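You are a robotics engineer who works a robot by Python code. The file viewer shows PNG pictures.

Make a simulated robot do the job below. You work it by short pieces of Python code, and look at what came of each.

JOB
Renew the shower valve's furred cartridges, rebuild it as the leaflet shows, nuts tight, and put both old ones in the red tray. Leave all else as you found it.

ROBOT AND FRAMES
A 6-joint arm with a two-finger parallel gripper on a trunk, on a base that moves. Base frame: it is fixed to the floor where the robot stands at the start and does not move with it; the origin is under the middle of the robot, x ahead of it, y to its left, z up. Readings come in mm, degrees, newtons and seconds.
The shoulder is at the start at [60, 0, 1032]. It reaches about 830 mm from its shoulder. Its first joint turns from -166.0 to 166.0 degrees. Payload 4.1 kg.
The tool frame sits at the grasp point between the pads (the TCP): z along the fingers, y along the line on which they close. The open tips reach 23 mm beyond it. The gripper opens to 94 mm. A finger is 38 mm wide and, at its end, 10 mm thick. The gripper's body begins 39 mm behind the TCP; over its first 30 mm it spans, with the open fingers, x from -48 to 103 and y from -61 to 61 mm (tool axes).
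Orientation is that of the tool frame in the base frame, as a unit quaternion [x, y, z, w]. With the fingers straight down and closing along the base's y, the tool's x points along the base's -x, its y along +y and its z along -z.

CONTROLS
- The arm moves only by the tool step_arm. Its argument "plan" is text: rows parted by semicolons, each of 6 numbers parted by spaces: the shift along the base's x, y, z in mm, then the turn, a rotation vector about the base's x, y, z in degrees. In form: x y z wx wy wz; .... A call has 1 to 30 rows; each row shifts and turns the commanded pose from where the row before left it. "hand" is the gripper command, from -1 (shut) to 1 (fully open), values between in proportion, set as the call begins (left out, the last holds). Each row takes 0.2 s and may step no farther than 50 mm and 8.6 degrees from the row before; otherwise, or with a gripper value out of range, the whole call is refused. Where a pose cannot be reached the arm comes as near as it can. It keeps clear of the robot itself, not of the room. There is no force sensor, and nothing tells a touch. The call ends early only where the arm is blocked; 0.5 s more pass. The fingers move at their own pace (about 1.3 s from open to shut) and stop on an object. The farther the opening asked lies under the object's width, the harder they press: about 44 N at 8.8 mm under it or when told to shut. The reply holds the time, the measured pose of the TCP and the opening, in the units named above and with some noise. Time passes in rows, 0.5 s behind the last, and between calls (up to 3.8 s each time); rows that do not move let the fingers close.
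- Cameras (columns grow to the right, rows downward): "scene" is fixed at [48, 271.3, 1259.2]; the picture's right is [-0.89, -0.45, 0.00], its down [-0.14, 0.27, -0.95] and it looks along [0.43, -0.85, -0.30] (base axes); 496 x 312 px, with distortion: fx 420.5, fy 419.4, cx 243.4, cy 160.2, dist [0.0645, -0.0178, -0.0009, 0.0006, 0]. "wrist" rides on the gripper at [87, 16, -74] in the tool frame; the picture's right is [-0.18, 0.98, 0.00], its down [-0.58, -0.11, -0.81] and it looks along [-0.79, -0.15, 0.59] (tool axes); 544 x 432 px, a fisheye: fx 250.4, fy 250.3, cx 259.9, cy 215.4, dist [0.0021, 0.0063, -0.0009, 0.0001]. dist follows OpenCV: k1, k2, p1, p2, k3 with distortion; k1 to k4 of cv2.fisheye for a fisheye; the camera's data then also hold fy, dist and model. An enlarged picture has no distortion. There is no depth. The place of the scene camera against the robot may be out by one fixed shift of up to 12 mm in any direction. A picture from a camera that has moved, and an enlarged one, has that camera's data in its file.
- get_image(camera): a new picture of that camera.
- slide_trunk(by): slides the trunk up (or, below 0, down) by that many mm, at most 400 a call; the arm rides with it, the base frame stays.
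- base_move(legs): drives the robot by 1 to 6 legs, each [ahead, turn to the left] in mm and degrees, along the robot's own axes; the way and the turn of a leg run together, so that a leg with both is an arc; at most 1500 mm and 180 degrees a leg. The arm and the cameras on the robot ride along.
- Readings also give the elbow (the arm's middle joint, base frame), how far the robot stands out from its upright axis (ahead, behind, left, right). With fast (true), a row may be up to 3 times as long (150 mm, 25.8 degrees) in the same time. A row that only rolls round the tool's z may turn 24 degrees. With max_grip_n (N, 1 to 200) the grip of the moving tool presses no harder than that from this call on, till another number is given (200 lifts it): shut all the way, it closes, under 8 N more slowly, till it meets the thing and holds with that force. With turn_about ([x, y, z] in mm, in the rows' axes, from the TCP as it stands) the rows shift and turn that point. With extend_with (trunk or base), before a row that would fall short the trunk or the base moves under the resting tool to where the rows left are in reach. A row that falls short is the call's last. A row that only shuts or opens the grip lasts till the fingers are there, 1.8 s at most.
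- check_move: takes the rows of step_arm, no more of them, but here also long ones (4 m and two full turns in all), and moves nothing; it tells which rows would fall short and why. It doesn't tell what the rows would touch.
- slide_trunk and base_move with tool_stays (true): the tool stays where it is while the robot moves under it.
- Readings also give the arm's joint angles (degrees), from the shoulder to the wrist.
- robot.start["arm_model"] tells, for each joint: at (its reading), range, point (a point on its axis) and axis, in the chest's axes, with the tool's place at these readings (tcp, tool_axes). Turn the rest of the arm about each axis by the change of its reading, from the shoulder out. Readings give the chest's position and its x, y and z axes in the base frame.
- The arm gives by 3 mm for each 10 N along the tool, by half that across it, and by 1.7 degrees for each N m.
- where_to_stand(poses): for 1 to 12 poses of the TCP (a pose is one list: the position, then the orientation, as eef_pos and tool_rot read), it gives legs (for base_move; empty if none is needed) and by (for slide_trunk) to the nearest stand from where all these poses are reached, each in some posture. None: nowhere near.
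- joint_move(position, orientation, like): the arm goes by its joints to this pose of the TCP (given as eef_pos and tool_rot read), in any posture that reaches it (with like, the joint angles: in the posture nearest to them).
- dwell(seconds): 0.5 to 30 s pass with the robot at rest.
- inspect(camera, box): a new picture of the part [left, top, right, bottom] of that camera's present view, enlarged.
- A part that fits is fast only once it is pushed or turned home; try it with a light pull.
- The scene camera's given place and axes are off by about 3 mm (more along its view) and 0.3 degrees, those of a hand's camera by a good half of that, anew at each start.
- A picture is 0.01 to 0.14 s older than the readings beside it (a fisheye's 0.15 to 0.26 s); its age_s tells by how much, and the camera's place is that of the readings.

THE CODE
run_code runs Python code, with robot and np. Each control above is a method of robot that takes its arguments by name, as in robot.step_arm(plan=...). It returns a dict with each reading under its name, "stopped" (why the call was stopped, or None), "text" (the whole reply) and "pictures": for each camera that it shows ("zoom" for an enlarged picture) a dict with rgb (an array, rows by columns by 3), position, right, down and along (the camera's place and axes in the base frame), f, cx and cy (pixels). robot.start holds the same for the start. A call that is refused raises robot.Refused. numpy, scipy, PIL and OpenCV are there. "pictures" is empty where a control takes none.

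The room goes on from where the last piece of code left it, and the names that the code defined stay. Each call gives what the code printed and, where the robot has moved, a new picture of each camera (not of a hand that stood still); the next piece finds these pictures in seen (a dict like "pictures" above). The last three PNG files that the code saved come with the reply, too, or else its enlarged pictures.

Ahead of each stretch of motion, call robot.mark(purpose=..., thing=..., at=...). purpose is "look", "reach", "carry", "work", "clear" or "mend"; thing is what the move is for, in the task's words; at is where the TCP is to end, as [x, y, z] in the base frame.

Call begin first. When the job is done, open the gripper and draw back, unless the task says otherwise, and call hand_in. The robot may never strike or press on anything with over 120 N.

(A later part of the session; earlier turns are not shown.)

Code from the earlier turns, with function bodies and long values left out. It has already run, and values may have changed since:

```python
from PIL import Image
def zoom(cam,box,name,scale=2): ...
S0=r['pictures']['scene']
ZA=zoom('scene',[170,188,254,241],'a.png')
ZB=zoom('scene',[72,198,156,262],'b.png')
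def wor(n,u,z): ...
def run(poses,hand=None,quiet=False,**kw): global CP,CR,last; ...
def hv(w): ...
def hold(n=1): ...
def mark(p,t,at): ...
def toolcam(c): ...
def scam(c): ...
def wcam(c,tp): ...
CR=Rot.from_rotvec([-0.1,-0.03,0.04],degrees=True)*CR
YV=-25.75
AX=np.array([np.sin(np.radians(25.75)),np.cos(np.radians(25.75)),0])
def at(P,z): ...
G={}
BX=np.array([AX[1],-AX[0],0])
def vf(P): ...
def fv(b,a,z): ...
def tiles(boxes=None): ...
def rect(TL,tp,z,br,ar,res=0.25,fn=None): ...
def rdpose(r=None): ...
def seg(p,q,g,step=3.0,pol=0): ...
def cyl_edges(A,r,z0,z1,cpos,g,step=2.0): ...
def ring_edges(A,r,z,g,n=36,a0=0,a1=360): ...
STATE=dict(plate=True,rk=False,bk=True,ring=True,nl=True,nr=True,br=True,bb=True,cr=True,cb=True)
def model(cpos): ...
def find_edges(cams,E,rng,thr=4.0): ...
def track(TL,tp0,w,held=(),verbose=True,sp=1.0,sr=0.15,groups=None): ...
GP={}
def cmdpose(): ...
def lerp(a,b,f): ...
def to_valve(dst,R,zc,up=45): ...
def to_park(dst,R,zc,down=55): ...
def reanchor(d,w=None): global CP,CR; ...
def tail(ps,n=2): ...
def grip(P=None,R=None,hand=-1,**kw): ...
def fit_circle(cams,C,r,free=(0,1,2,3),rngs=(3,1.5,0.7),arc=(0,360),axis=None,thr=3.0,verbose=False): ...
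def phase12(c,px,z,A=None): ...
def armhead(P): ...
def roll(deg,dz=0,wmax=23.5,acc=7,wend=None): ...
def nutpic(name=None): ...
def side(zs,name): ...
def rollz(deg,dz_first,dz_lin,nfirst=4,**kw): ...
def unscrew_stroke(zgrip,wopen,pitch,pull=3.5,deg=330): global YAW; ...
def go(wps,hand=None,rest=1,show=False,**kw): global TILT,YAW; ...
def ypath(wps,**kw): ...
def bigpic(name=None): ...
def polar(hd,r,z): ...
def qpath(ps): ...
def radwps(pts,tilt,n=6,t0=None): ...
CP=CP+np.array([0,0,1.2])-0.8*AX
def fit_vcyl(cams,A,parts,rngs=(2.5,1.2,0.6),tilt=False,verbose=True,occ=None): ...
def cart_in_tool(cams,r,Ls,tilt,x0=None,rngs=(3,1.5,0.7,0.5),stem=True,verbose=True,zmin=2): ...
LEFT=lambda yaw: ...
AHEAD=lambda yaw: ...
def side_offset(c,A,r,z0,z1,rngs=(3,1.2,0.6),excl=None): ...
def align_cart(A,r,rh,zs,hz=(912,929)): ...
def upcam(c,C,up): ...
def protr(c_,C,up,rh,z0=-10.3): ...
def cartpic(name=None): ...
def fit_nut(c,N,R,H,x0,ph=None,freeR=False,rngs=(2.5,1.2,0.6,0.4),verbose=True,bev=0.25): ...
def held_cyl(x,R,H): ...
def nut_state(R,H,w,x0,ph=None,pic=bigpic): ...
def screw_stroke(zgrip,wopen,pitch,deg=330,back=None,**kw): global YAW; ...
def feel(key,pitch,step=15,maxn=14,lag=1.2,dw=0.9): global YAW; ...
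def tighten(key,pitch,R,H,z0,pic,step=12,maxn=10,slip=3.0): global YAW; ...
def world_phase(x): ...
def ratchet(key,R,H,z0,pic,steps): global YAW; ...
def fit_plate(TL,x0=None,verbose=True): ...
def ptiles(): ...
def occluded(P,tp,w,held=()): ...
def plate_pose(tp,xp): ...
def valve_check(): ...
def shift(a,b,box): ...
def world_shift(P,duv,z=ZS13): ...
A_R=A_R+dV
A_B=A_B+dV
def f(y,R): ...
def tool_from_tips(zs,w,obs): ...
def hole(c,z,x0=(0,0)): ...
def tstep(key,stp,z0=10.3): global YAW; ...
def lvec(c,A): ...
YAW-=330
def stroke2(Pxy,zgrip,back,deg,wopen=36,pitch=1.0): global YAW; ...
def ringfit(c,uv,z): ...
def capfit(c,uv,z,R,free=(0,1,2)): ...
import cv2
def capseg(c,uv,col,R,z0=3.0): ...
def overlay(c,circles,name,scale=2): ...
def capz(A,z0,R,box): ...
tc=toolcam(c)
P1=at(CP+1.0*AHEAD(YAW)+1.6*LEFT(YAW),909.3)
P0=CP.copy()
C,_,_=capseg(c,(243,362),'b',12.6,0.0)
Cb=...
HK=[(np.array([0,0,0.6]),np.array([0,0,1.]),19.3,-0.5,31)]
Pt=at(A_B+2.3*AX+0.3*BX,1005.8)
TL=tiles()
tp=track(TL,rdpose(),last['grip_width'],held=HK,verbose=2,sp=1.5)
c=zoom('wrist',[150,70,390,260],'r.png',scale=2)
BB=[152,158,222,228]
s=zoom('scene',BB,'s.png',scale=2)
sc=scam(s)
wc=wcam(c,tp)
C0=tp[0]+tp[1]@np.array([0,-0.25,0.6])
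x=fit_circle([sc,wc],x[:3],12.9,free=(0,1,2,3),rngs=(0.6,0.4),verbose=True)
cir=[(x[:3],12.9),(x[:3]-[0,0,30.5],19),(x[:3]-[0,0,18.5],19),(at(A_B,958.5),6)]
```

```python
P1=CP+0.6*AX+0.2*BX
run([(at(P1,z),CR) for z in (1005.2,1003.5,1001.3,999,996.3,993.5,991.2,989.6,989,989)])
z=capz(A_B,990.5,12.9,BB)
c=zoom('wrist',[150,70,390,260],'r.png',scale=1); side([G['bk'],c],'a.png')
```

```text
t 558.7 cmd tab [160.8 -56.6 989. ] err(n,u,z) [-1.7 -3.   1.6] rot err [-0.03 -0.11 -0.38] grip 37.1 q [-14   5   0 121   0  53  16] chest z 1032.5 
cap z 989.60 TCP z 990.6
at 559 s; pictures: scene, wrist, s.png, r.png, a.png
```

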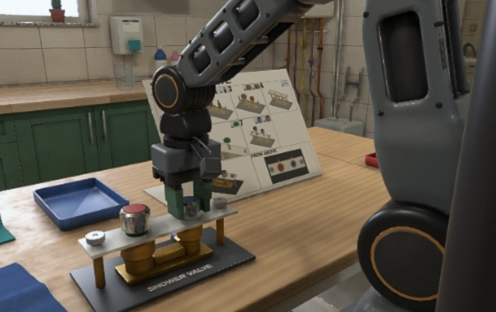

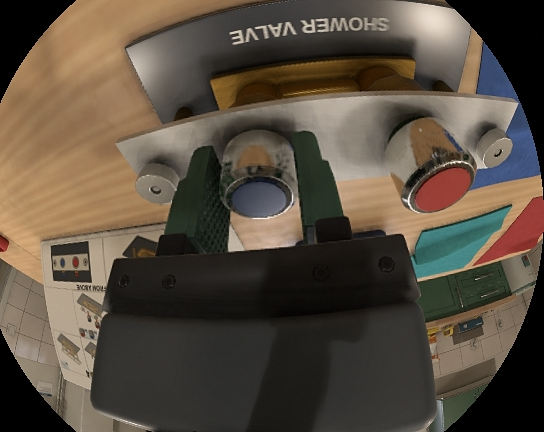

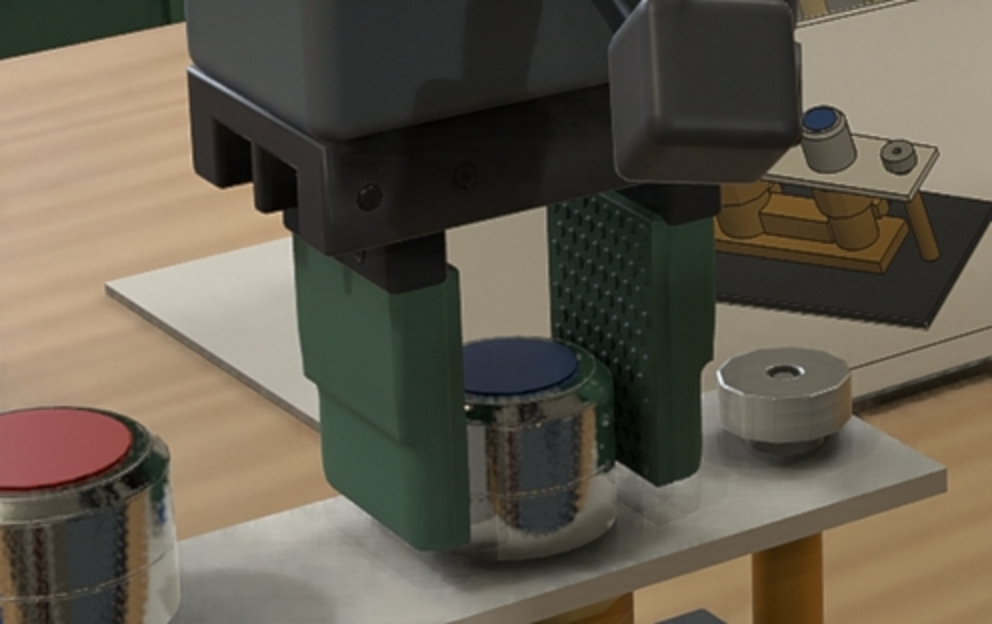

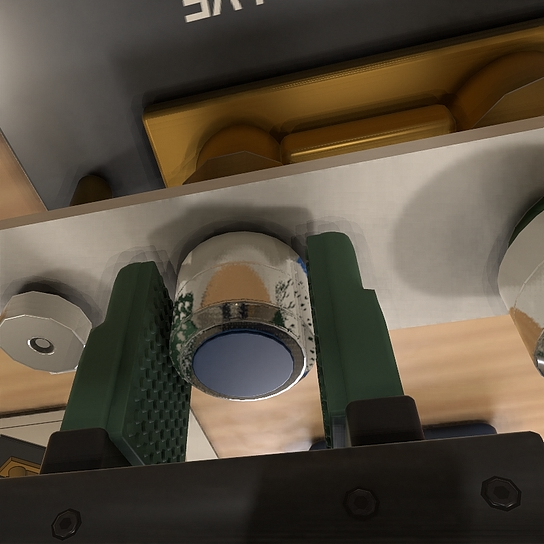

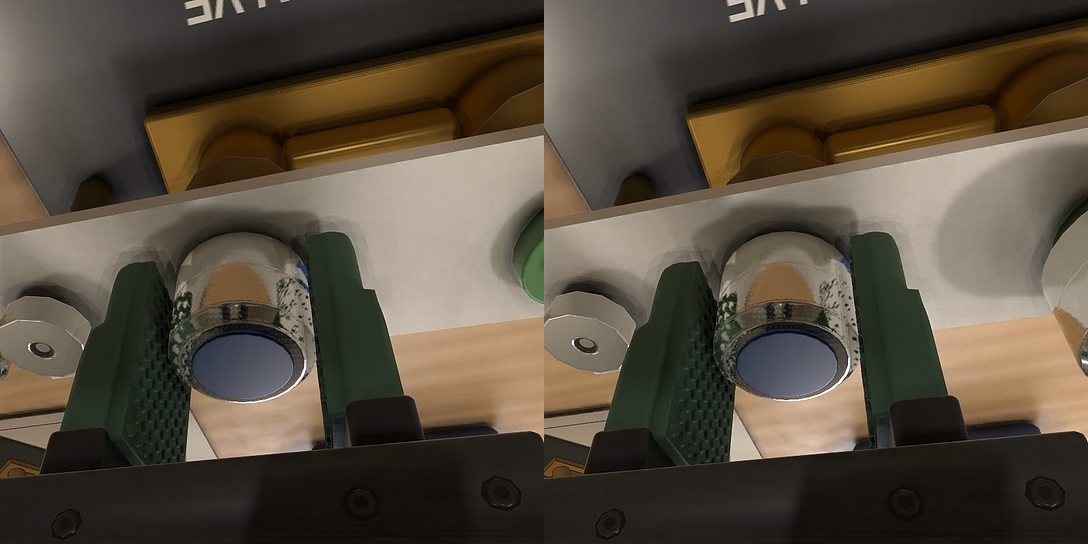

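```python
mark('work','blue knob',at(CP,981))
run([(at(CP,z),CR) for z in (987.3,985.3,983.3,981.6,980.5,980.5)])
z=capz(A_B,989.3,12.9,BB)
x=fit_circle([scam(zoom('scene',BB,'s.png',scale=2))],at(A_B,989.4),12.9,free=(0,1),rngs=(1.2,0.6),verbose=True); print('now xy at 989.4',vf(x[:3]))
c=zoom('wrist',[150,70,390,260],'r.png',scale=1); side([G['bk'],c],'a.png')
```

```text
t 560.0 cmd tab [160.8 -56.6 980.5] err(n,u,z) [-1.8 -3.1 10.1] rot err [-0.03 -0.11 -0.38] grip 37.1 q [-14   6   0 121   0  53  16] chest z 1032.8 
cap z 989.51 TCP z 990.6
   circle n 32 mad 0.05
now xy at 989.4 [  0.21 -44.61 989.4 ]
at 560 s; pictures: scene, wrist, s.png, r.png, a.png
```

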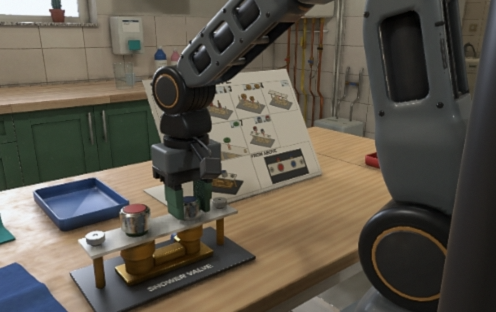

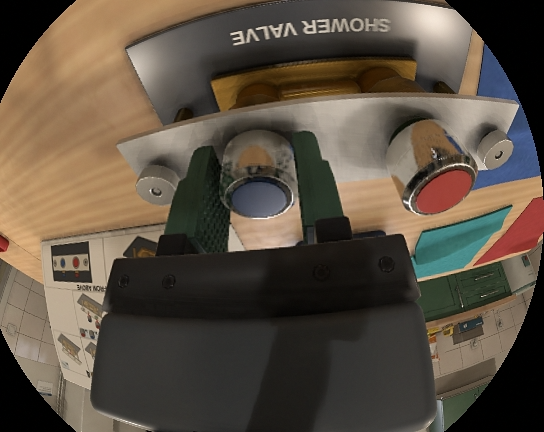

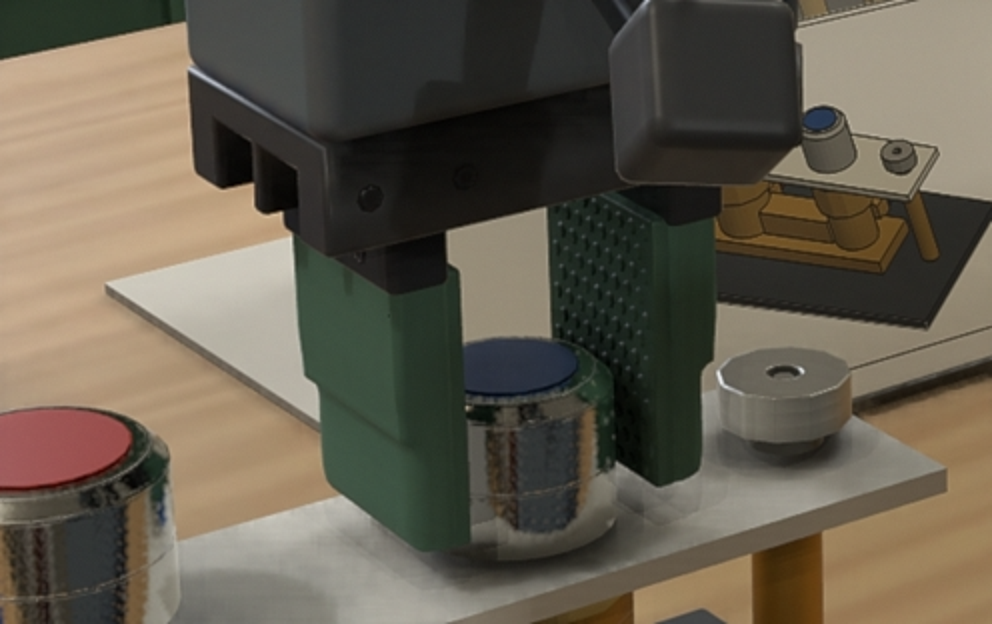

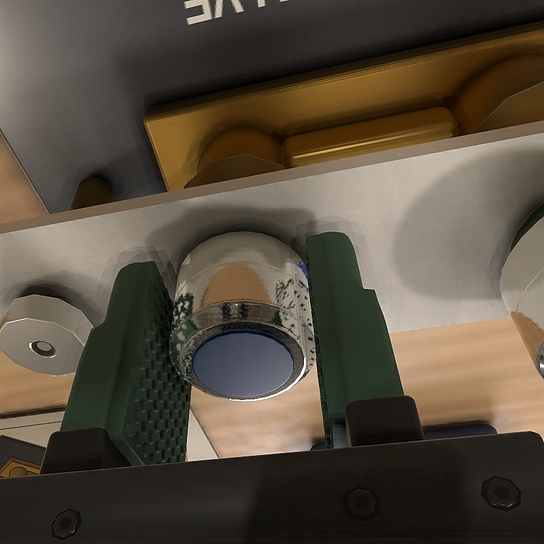

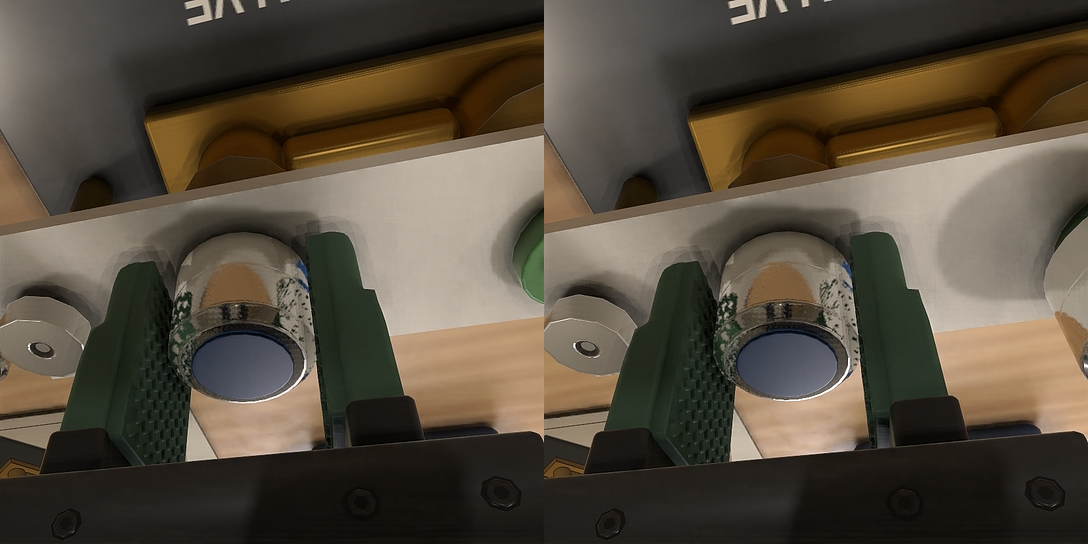

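```python
run([(at(CP,z),CR) for z in (983.5,987.5,990.6,992.2,992.2,992.2)])
z=capz(A_B,989.8,12.9,BB)
```

```text
t 561.3 cmd tab [160.8 -56.6 992.2] err(n,u,z) [-1.7 -3.  -1.6] rot err [-0.03 -0.11 -0.38] grip 37.1 q [-14   5   0 122   0  53  16] chest z 1031.1 
cap z 989.54 TCP z 990.6
at 561 s; pictures: scene, wrist, s.png
```

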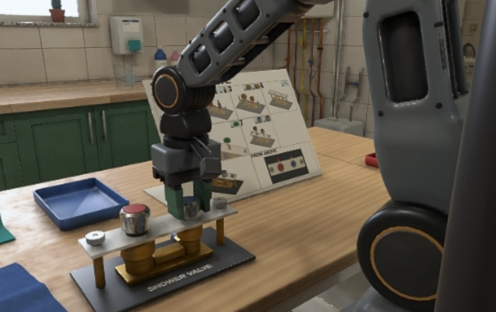

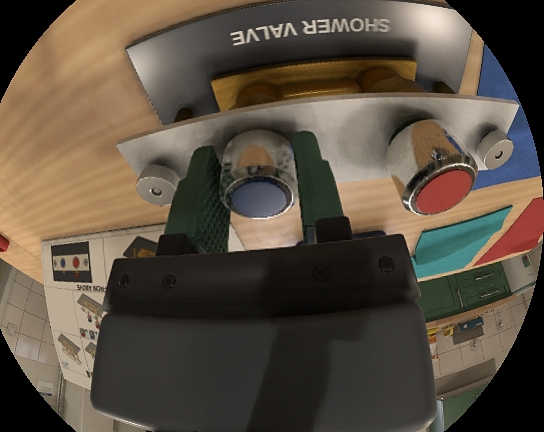

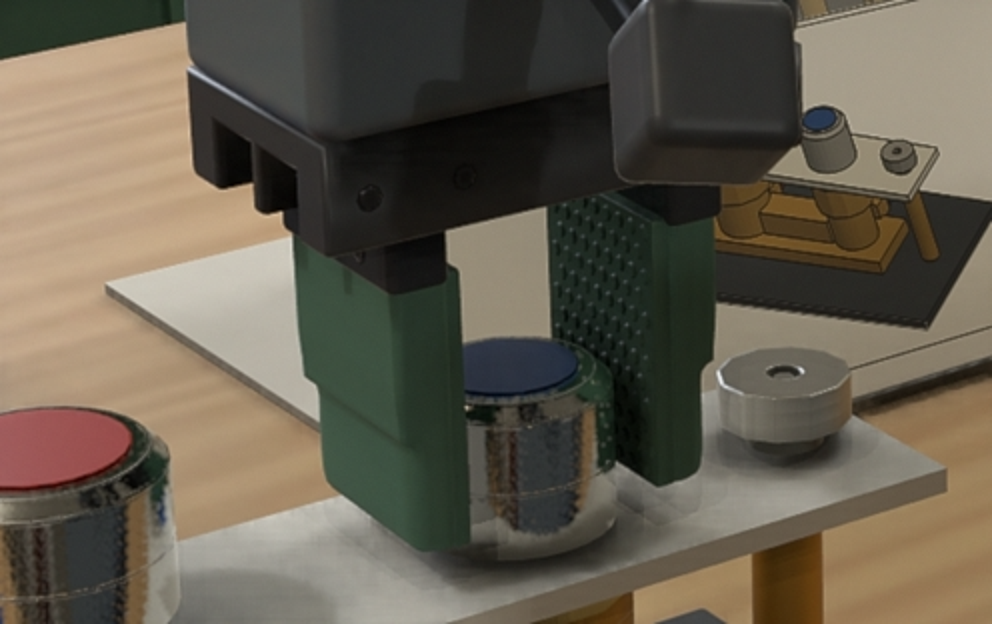

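```python
STATE['bk']=True
Pe=wor(95,-130,1110)
mark('clear','blue knob',Pe)
run(hold(),hand=hv(54),quiet=True)
go([(at(CP,1045),YV),(Pe,YV-10)],hand=1,rest=3,show=True)
print(GP)
zv=zoom('scene',[66,186,262,310],'s.png',scale=2)
```

```text
[[0, -42, 998], [0, -42, 1014], [0, -43, 1040], [-18, -64, 1064], [-37, -87, 1083], [-51, -104, 1098], [-60, -114, 1107], [-63, -118, 1110]]
t 564.4 cmd tab [  95. -130. 1110.] err(n,u,z) [-2.7 -1.4  3.1] rot err [ 0.15 -0.29 -0.14] grip 94.0 q [ -2 -17   0 122   0  75  14] chest z 1032.1 
{'rk': array([ 404.99, -424.7 ,  911.  ]), 'bk': array([ 371.96, -498.43,  910.9 ]), 'ring': array([ 341.57, -567.  ,  902.09]), 'nr': array([ 194.65, -542.32,  902.7 ]), 'nl': array([ 257.21, -412.62,  903.9 ]), 'plate': array([ 225.93, -477.47,  905.4 ]), 'bb': array([ 310.4 , -474.44,  904.  ]), 'br': array([ 345.24, -395.81,  905.8 ])}
at 564 s; pictures: scene, wrist, s.png
```

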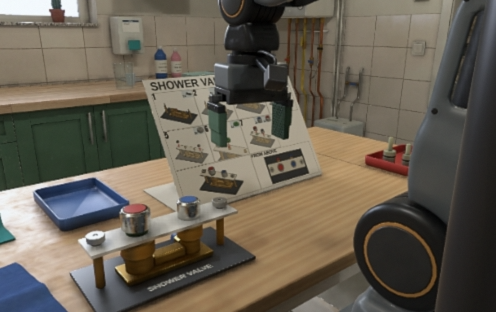

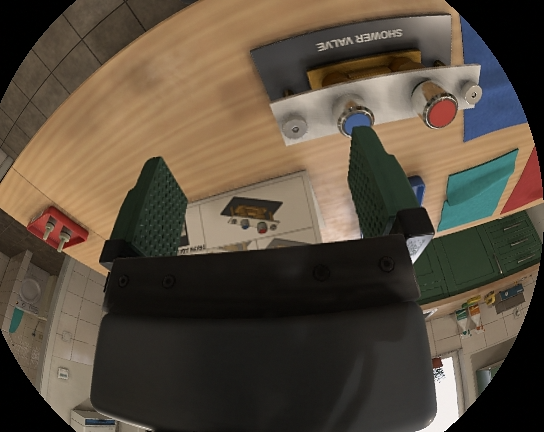

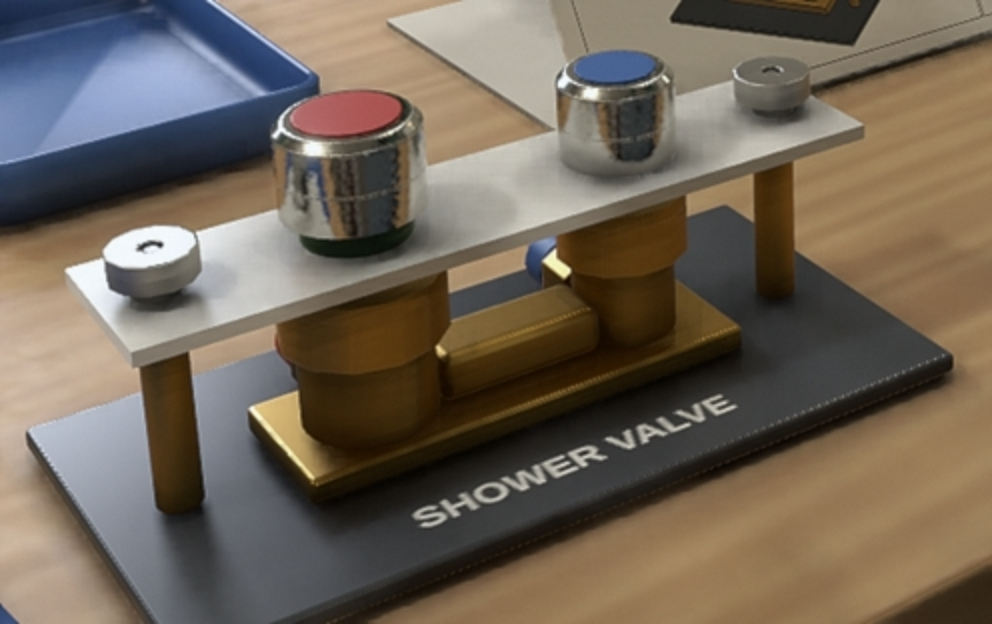

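```python
def like(Z,box):
    z=robot.inspect(camera='scene',box=box)['pictures']['zoom']; k=Z['f']/z['f']
    M=np.array([[k,0,Z['cx']-k*z['cx']],[0,k,Z['cy']-k*z['cy']]]); return z,cv2.warpAffine(z['rgb'],M,(496,312),flags=cv2.INTER_CUBIC)
def boxof(Z):
    c=np.array([[0,0],[495,311]],float); d=(c-[Z['cx'],Z['cy']])/Z['f']; r2=(d**2).sum(1,keepdims=True); p=d*(1+0.0645*r2-0.0178*r2**2)*[420.5,419.4]+[243.4,160.2]
    return [int(p[0,0]),int(p[0,1]),int(p[1,0])+1,int(p[1,1])+1]
za,wa=like(ZA,boxof(ZA)); zb,wb=like(ZB,boxof(ZB))
Image.fromarray(np.vstack([np.hstack([ZB['rgb'],ZA['rgb']]),np.hstack([wb,wa])])).resize((1488,936),Image.BICUBIC).save('a.png')
for nm,z,A,z0,R in (('red',zb,A_R,997.6,16.0),('blue',za,A_B,989.5,12.9)):
    print(nm,'cap z %.2f'%fit_circle([scam(z)],at(A,z0),R,free=(2,),rngs=(2,1.2,0.6))[2])
t1=zoom('scene',[355,125,425,185],'t.png',scale=1); t2=zoom('wrist',[15,190,100,265],'t.png',scale=1); side([t1,t2],'t.png')
now=robot.get_image(camera='scene')['pictures']['scene']
Image.fromarray(np.hstack([S0['rgb'],now['rgb']])).resize((1686,530),Image.BICUBIC).save('s.png')
```

```text
red cap z 997.70
blue cap z 989.40
at 564 s; pictures: a.png, t.png, s.png
```

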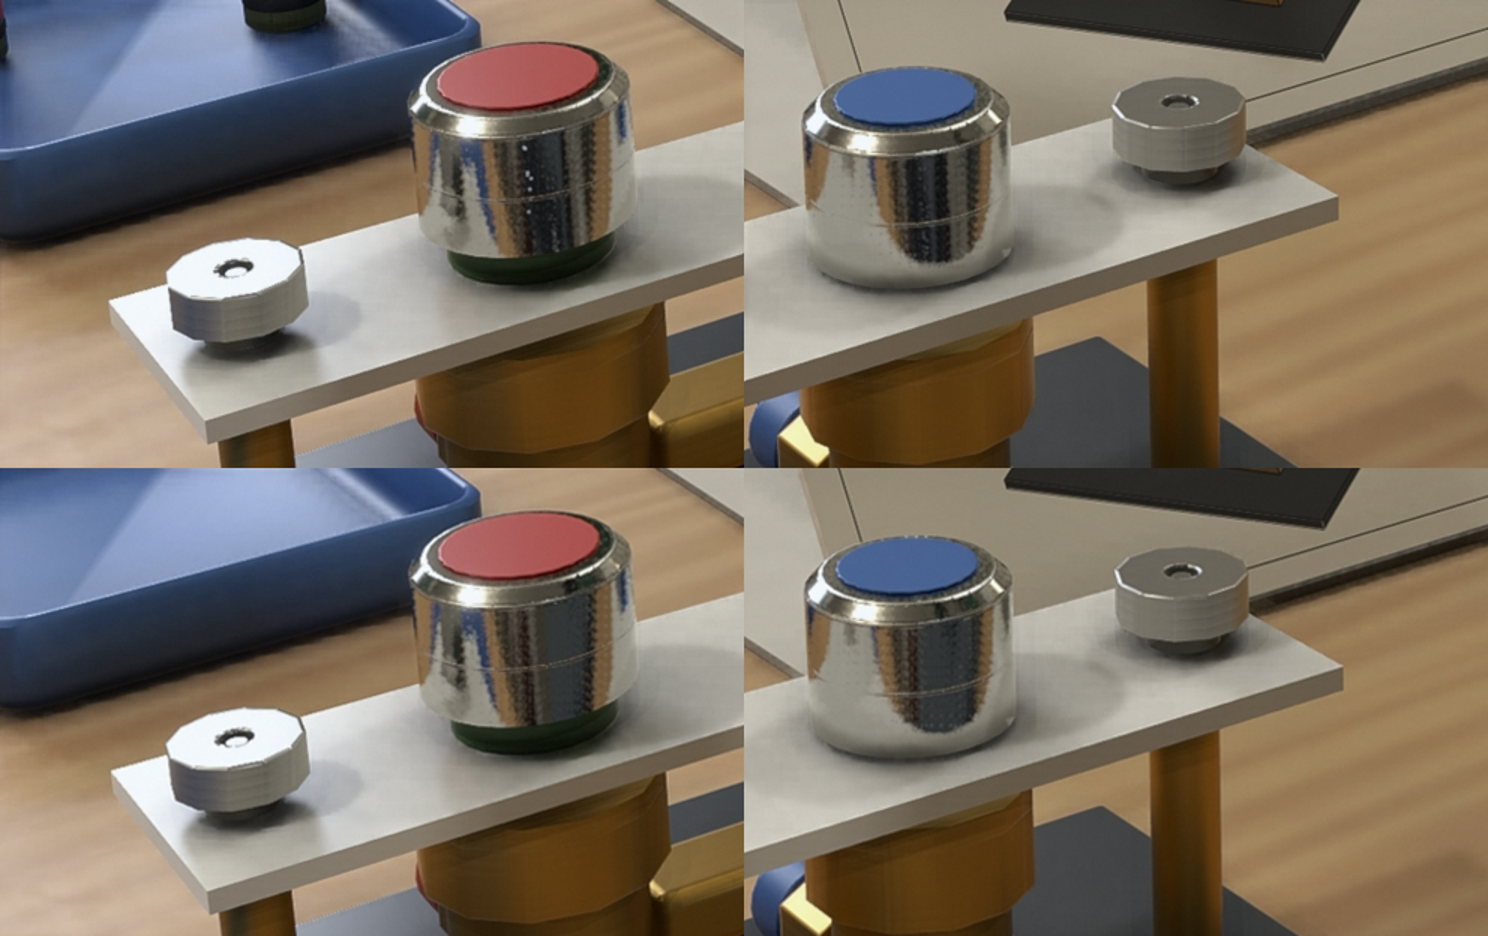

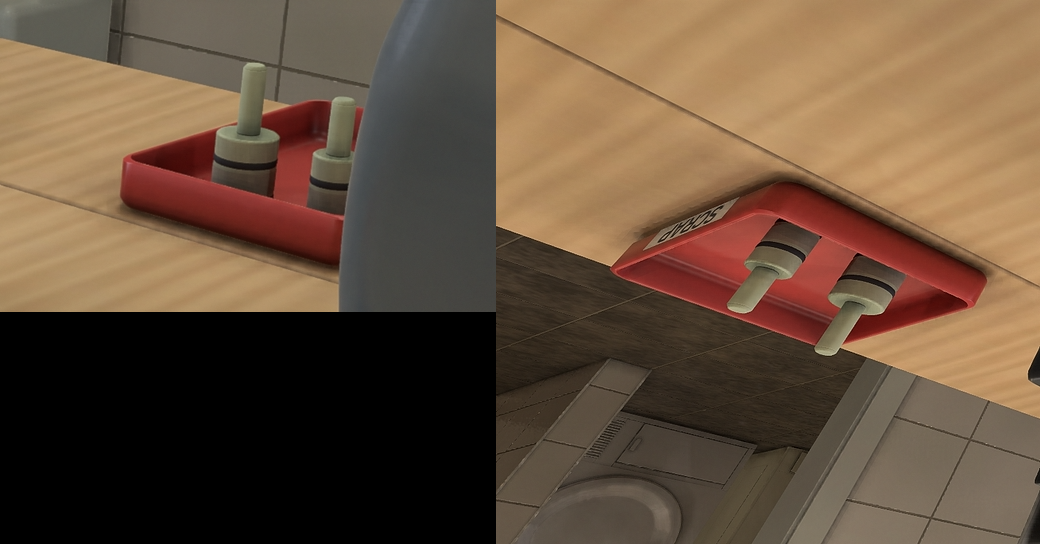

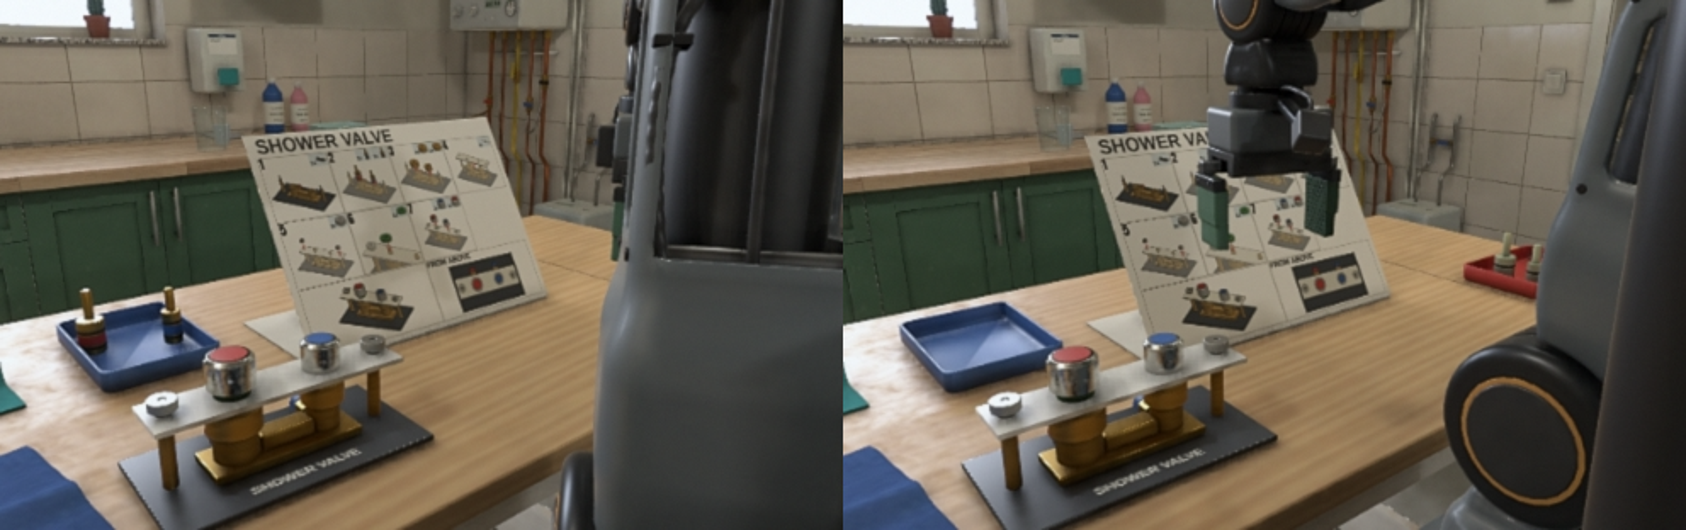

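Request:
hand_in()

```text
Handed in.
```

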